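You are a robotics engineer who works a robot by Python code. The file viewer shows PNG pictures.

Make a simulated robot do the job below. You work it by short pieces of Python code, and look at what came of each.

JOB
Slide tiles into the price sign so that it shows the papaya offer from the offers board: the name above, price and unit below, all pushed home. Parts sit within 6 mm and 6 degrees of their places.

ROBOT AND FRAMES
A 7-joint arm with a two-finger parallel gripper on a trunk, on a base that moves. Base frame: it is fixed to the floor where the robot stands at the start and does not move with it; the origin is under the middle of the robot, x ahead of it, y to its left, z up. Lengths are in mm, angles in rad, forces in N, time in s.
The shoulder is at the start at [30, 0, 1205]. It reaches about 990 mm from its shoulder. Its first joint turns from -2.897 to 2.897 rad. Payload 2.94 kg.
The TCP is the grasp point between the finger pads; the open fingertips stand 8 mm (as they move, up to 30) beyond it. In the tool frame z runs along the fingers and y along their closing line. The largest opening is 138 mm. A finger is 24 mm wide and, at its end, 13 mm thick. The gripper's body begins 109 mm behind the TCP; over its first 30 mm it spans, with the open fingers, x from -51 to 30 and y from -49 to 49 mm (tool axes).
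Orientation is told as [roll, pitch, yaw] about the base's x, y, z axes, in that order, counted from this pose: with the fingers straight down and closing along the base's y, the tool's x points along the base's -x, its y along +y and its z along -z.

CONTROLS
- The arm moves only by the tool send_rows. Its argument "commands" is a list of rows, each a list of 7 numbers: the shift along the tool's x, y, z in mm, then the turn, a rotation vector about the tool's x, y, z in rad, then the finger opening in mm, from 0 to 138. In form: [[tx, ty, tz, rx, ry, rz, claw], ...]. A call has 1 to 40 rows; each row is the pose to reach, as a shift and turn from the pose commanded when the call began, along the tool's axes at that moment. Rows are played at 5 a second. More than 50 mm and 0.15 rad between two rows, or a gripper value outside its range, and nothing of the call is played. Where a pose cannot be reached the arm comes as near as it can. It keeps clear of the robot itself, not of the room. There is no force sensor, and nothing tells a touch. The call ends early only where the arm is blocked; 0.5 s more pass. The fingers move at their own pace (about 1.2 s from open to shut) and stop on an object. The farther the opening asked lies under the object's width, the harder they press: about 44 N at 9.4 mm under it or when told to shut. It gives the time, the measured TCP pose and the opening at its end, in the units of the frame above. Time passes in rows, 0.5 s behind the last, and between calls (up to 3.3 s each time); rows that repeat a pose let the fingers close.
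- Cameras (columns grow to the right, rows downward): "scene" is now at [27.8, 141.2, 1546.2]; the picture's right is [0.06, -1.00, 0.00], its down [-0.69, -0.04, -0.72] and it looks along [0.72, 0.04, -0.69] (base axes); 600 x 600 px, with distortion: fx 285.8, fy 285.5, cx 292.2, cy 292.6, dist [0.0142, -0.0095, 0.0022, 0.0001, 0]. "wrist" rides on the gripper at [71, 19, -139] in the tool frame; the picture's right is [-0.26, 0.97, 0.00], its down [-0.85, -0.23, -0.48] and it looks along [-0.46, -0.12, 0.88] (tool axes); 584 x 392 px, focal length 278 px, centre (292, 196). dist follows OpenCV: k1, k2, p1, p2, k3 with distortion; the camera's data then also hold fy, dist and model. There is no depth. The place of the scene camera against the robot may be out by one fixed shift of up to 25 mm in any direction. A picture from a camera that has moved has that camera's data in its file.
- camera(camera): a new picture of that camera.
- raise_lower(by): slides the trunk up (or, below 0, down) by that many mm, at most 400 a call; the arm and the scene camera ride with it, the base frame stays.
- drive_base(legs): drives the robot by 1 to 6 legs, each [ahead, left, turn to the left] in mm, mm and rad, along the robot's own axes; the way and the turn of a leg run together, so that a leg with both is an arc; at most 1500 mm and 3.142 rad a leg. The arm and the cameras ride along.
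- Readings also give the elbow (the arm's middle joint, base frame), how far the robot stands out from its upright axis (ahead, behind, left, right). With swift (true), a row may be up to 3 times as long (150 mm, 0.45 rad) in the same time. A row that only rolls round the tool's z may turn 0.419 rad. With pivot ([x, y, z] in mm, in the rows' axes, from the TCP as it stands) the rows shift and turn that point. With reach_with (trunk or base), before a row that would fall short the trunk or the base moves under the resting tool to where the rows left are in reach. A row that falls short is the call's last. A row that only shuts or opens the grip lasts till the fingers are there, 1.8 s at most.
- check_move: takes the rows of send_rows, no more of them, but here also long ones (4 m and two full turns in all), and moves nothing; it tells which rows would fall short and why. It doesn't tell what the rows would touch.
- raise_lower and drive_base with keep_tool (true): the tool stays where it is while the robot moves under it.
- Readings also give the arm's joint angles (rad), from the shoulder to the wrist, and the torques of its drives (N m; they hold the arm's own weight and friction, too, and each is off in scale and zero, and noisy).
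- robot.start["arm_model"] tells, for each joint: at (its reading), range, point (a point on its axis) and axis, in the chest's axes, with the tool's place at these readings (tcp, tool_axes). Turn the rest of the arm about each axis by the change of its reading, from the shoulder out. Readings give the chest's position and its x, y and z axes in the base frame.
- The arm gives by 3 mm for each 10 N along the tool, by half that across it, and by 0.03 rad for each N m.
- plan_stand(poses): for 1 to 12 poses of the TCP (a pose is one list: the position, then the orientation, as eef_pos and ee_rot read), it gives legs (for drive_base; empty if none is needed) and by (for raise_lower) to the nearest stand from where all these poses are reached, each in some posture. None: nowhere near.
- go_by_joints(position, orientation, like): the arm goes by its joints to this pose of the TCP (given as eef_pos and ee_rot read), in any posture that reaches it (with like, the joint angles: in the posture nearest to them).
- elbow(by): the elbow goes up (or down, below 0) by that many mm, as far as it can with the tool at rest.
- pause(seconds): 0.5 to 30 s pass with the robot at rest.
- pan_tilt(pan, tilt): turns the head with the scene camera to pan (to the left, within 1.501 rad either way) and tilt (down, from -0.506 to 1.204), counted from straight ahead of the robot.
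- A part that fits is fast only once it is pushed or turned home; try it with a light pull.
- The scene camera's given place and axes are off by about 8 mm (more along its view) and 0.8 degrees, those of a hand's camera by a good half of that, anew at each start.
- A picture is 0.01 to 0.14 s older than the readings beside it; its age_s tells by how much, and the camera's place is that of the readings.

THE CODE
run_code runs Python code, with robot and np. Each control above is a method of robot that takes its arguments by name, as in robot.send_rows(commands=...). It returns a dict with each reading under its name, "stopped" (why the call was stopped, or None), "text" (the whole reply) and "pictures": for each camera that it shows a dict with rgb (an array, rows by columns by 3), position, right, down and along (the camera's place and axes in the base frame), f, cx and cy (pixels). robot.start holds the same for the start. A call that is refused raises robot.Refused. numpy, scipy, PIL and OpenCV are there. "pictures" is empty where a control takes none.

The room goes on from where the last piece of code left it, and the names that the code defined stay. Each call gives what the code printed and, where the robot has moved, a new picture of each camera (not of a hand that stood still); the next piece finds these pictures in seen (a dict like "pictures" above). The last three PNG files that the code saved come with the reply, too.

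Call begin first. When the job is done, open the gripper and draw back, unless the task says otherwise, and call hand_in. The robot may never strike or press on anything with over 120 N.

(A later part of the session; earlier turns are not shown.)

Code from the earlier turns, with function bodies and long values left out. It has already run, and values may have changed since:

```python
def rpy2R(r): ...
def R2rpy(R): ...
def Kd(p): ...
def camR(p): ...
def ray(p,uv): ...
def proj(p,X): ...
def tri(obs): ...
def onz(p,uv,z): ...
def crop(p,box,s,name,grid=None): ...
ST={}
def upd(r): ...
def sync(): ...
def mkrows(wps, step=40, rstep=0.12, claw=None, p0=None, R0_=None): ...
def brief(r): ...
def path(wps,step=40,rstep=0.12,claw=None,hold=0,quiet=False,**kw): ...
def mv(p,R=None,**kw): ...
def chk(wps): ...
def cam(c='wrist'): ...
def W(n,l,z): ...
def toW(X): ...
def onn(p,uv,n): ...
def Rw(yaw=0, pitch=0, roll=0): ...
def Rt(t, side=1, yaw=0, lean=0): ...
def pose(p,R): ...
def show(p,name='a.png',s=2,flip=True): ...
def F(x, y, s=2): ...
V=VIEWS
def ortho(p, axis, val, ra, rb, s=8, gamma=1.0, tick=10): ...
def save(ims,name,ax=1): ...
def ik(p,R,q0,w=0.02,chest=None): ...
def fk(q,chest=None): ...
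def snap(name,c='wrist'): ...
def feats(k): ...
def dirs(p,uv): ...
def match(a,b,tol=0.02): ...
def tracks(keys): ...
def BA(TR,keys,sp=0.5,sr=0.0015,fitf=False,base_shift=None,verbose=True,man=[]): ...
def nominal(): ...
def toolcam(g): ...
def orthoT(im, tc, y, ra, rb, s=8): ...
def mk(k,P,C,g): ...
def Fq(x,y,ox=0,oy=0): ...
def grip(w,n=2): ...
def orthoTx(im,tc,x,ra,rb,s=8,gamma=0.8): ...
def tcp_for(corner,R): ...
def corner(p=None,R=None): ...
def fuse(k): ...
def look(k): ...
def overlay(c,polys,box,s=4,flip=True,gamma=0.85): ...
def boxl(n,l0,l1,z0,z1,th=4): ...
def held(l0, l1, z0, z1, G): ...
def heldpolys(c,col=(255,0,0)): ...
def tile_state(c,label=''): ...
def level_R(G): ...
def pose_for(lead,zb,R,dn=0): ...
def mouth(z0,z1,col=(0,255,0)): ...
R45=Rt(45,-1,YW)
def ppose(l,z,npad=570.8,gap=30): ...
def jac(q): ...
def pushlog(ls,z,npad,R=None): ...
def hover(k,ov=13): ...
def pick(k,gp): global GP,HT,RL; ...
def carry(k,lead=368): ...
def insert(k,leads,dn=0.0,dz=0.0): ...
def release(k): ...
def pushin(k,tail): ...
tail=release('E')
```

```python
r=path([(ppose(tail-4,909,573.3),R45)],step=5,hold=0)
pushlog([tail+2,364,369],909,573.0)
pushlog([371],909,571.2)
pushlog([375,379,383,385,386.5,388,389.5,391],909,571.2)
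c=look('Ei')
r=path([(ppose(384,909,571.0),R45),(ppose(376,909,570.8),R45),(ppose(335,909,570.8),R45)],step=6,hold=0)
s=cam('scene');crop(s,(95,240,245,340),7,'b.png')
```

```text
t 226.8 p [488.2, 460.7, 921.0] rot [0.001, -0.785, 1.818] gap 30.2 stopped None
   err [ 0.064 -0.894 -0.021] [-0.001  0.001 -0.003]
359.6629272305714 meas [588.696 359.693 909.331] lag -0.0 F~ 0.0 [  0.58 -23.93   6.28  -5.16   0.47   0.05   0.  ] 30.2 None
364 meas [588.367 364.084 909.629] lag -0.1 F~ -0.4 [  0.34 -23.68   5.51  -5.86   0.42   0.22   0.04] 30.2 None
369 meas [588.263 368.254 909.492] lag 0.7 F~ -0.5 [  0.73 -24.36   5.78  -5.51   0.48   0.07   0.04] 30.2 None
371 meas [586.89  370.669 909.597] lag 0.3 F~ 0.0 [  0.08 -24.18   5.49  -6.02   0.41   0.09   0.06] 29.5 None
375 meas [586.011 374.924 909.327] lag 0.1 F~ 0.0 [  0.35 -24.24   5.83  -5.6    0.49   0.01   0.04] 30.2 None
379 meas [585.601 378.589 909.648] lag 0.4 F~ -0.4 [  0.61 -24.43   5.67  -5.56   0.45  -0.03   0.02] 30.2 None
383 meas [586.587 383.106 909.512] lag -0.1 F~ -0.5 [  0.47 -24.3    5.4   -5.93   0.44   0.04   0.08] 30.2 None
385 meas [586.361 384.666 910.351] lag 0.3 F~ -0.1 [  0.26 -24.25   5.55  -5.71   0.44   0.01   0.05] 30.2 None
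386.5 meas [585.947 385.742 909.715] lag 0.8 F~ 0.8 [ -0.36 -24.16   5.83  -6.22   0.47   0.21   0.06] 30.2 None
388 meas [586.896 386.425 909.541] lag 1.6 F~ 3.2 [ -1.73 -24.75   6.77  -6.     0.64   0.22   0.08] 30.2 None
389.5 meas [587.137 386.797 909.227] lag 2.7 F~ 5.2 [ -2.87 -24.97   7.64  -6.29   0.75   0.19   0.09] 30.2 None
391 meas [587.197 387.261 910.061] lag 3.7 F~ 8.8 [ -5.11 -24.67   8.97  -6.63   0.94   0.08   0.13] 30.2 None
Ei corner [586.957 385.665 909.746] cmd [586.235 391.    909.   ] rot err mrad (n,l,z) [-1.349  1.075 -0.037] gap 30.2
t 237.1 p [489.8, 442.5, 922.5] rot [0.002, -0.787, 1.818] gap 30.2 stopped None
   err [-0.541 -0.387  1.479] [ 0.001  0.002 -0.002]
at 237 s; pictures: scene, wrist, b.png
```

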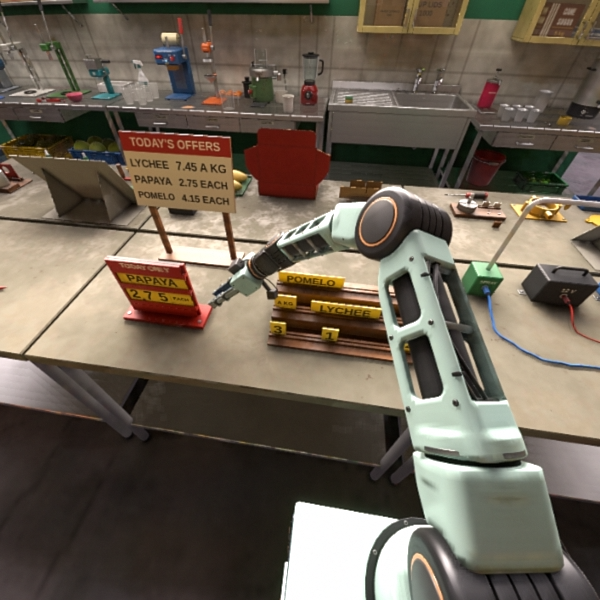

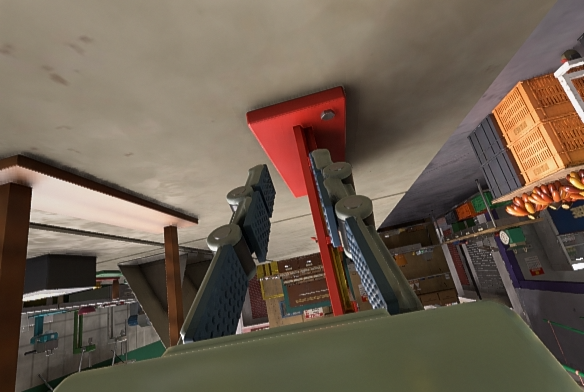

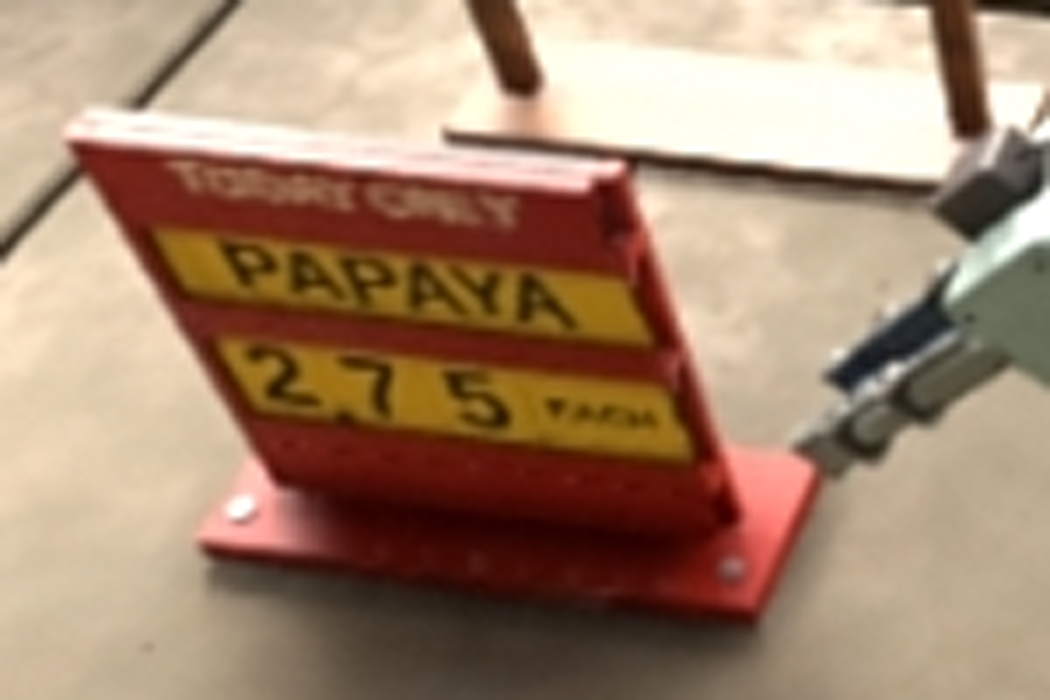

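```python
wp=[(W(585,285,960),R45,30),(W(520,280,1010),Rw(70,38),138),(W(470,350,1010),Rw(40,36)),(W(460,430,990),Rw(22,36))]
chk(wp)
r=path(wp,step=25,rstep=0.1,hold=2);print(r['joint angles'],r['elbow'])
c=look('f1');show(c,'a.png')
save(ortho(c,'n',567.5,(365,610),(860,1020),5,0.8,10),'b.png')
```

```text
every row is in reach
t 240.8 p [337.5, 531.5, 990.5] rot [0.0, -0.627, 0.637] gap 138.0 stopped None
   err [-0.185  0.022  0.5  ] [-0.001  0.001 -0.   ]
[-1.677, 1.155, -1.033, 1.412, 0.895, 0.541, 0.209] [-11.1, 187.6, 1335.2]
f1 corner [484.373 440.276 974.214] cmd [484.806 440.022 973.592] rot err mrad (n,l,z) [-1.175  1.33  -1.006] gap 138.0
at 241 s; pictures: scene, wrist, a.png, b.png
```

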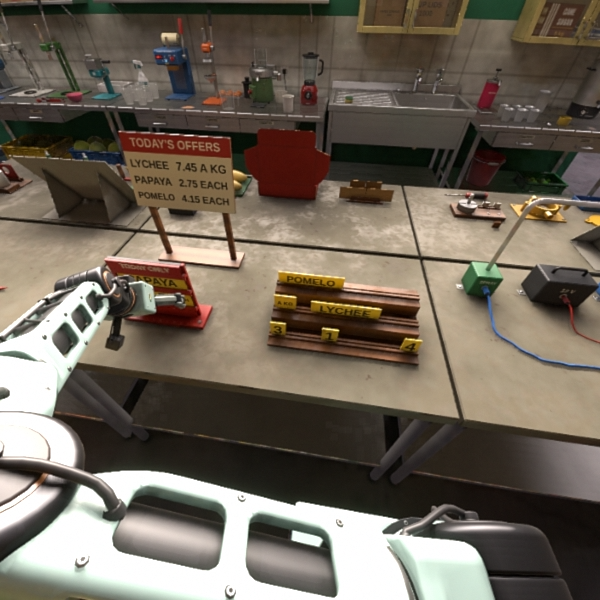

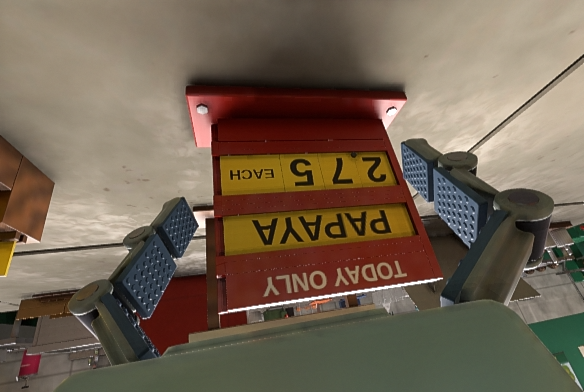

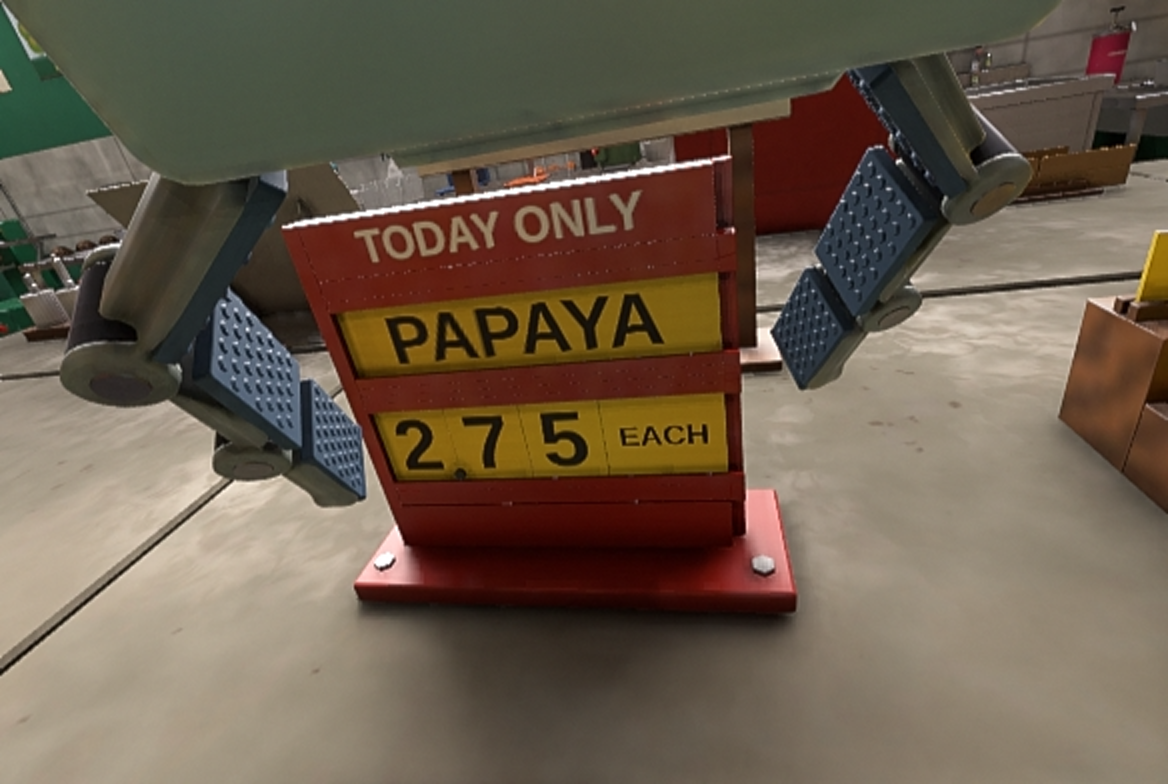

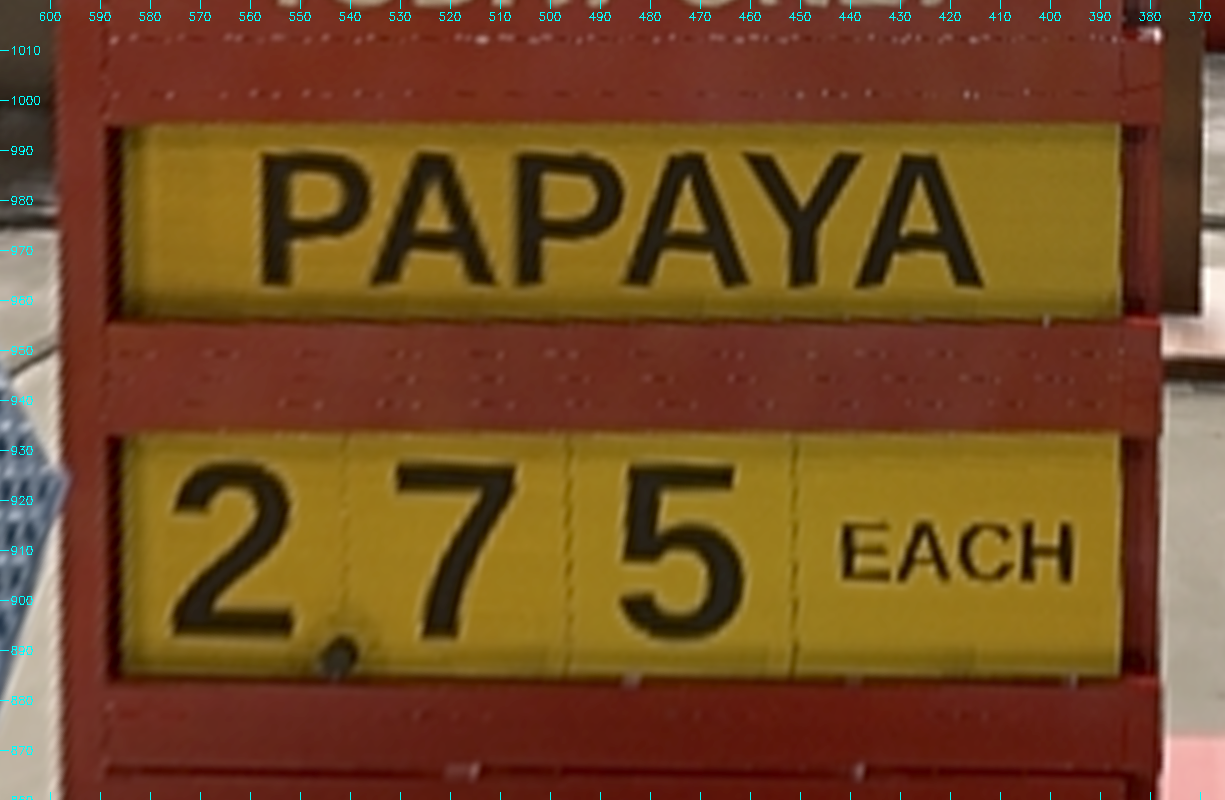

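```python
wp=[(W(430,400,1020),Rw(30,33)),(W(420,330,1080),Rw(50,28))]
r=chk(wp)
if 'every row is in reach' in r['text']:
    r=path(wp,step=20,rstep=0.08,hold=2);print(r['joint angles'],r['elbow'])
s=cam('scene');crop(s,(90,120,440,380),3,'b.png')
```

```text
every row is in reach
t 242.9 p [323.9, 423.5, 1079.7] rot [0.003, -0.489, 1.127] gap 138.0 stopped None
   err [-0.097 -1.148 -0.3  ] [0.001 0.002 0.003]
[-1.508, 0.571, -0.78, 1.803, 0.806, 0.527, -0.59] [65.3, 82.6, 1494.4]
at 243 s; pictures: scene, wrist, b.png
```

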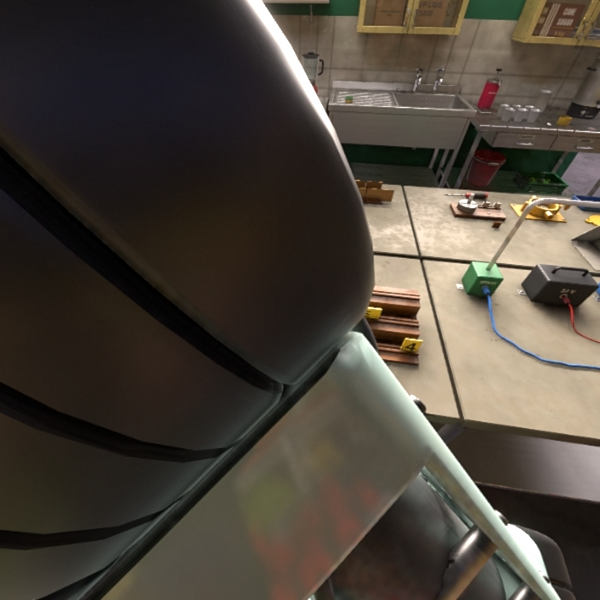

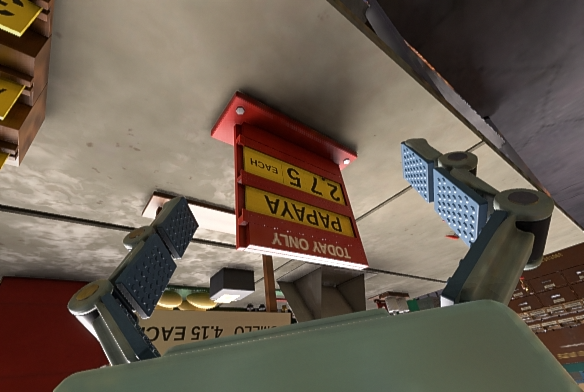

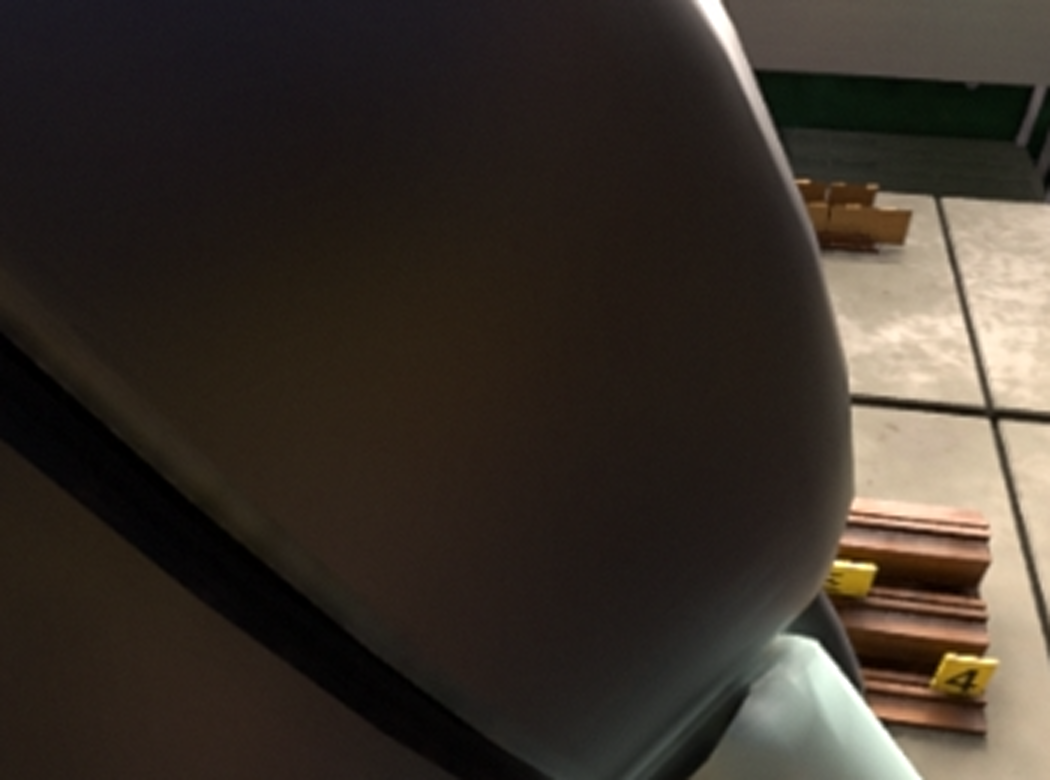

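```python
print(ST['r']['text']);print(s['position'])
print(V['Ei']['q'])
r=upd(robot.elbow(by=-130));sync();print(r['text'])
s=cam('scene');print(s['position'],s['along']);crop(s,(90,120,440,380),3,'b.png')
```

```text
time_s: 242.9
eef_pos: [323.9, 423.5, 1079.7]
ee_rot: [0.003, -0.489, 1.127]
finger_gap: 138.0
joint angles: [-1.508, 0.571, -0.78, 1.803, 0.806, 0.527, -0.59]
joint torques: [0.01, -15.68, -5.5, -6.61, 0.06, -0.74, 0.02]
elbow: [65.3, 82.6, 1494.4]
joints allow a turn about the tool's z of: [3.84, -3.84]
trunk travel left (down, up): [-425.0, 29.0]
robot x, y, heading: [53.1, -141.4, 0.252]
stands out: [477.0, 283.0, 542.0, 283.0]
chest position: [52.9, -141.2, 1204.7]
chest axes: [[0.9673, 0.2535, 0.0], [-0.2535, 0.9673, -0.0001], [-0.0001, 0.0001, 1.0]]
head pan, tilt: [0.15, 0.799]
[  38.    10.9 1542.1]
[-0.283, 1.199, 0.461, 1.15, 0.552, 0.565, -1.609]
time_s: 244.6
eef_pos: [324.3, 423.6, 1079.6]
ee_rot: [0.002, -0.489, 1.127]
finger_gap: 138.0
joint angles: [-1.829, 1.096, -1.492, 1.801, 1.508, 1.072, -0.913]
joint torques: [0.33, -16.78, -11.01, -3.45, 0.33, -0.67, 0.05]
elbow: [-47.1, 164.0, 1366.9]
trunk travel left (down, up): [-425.0, 29.0]
robot x, y, heading: [53.1, -141.5, 0.252]
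stands out: [477.0, 283.0, 542.0, 283.0]
chest position: [54.5, -142.3, 1202.0]
chest axes: [[0.9673, 0.2535, -0.0001], [-0.2535, 0.9673, 0.0002], [0.0001, -0.0002, 1.0]]
head pan, tilt: [0.15, 0.799]
[  38.2   10.5 1541.4] [ 0.64   0.276 -0.717]
at 245 s; pictures: scene, wrist, b.png
```

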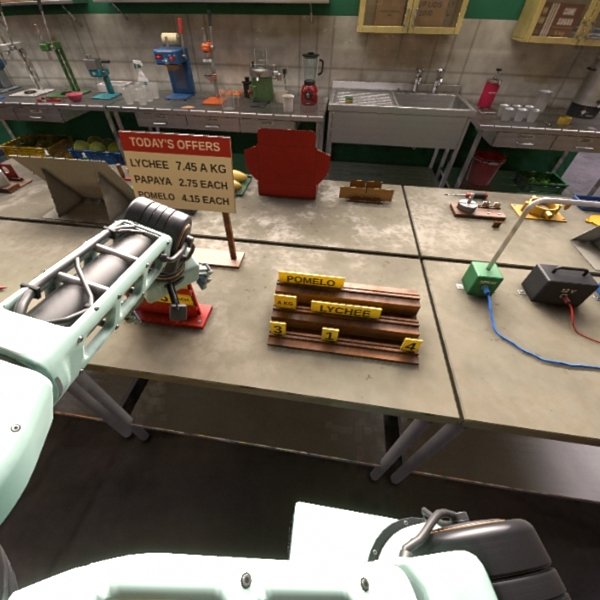

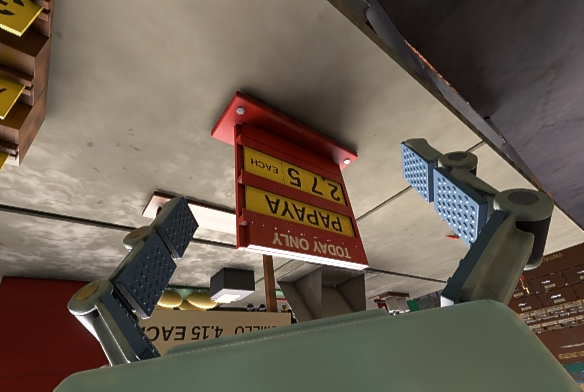

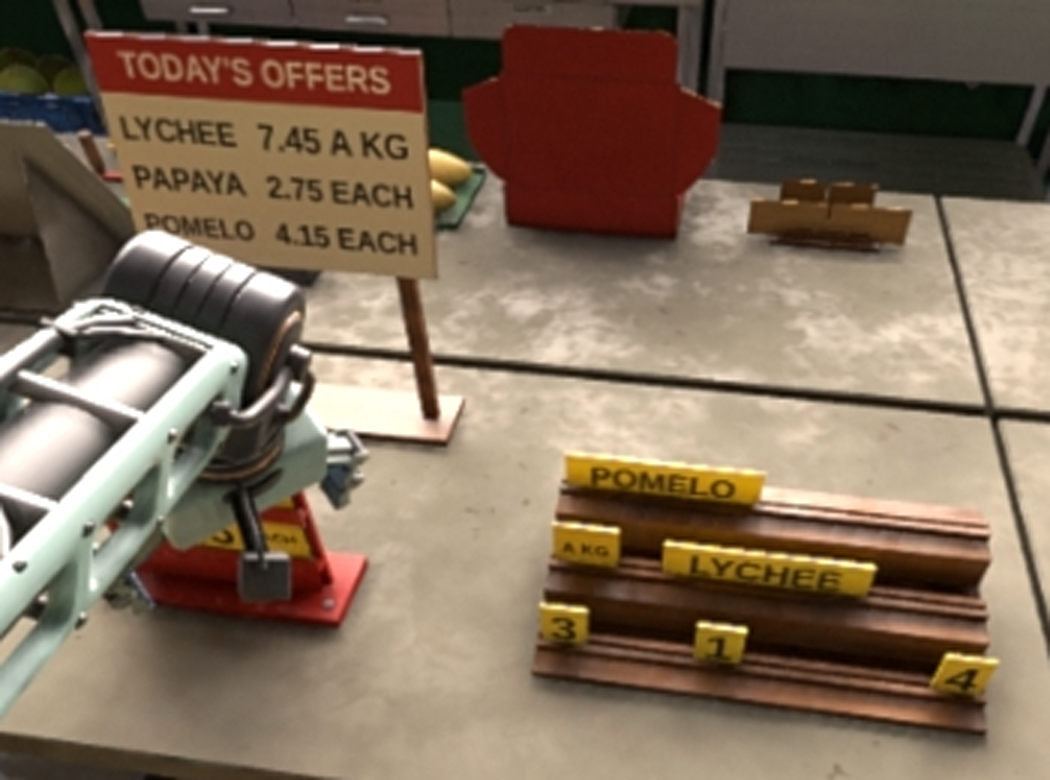

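Request:
hand_in()

```text
Handed in.
```

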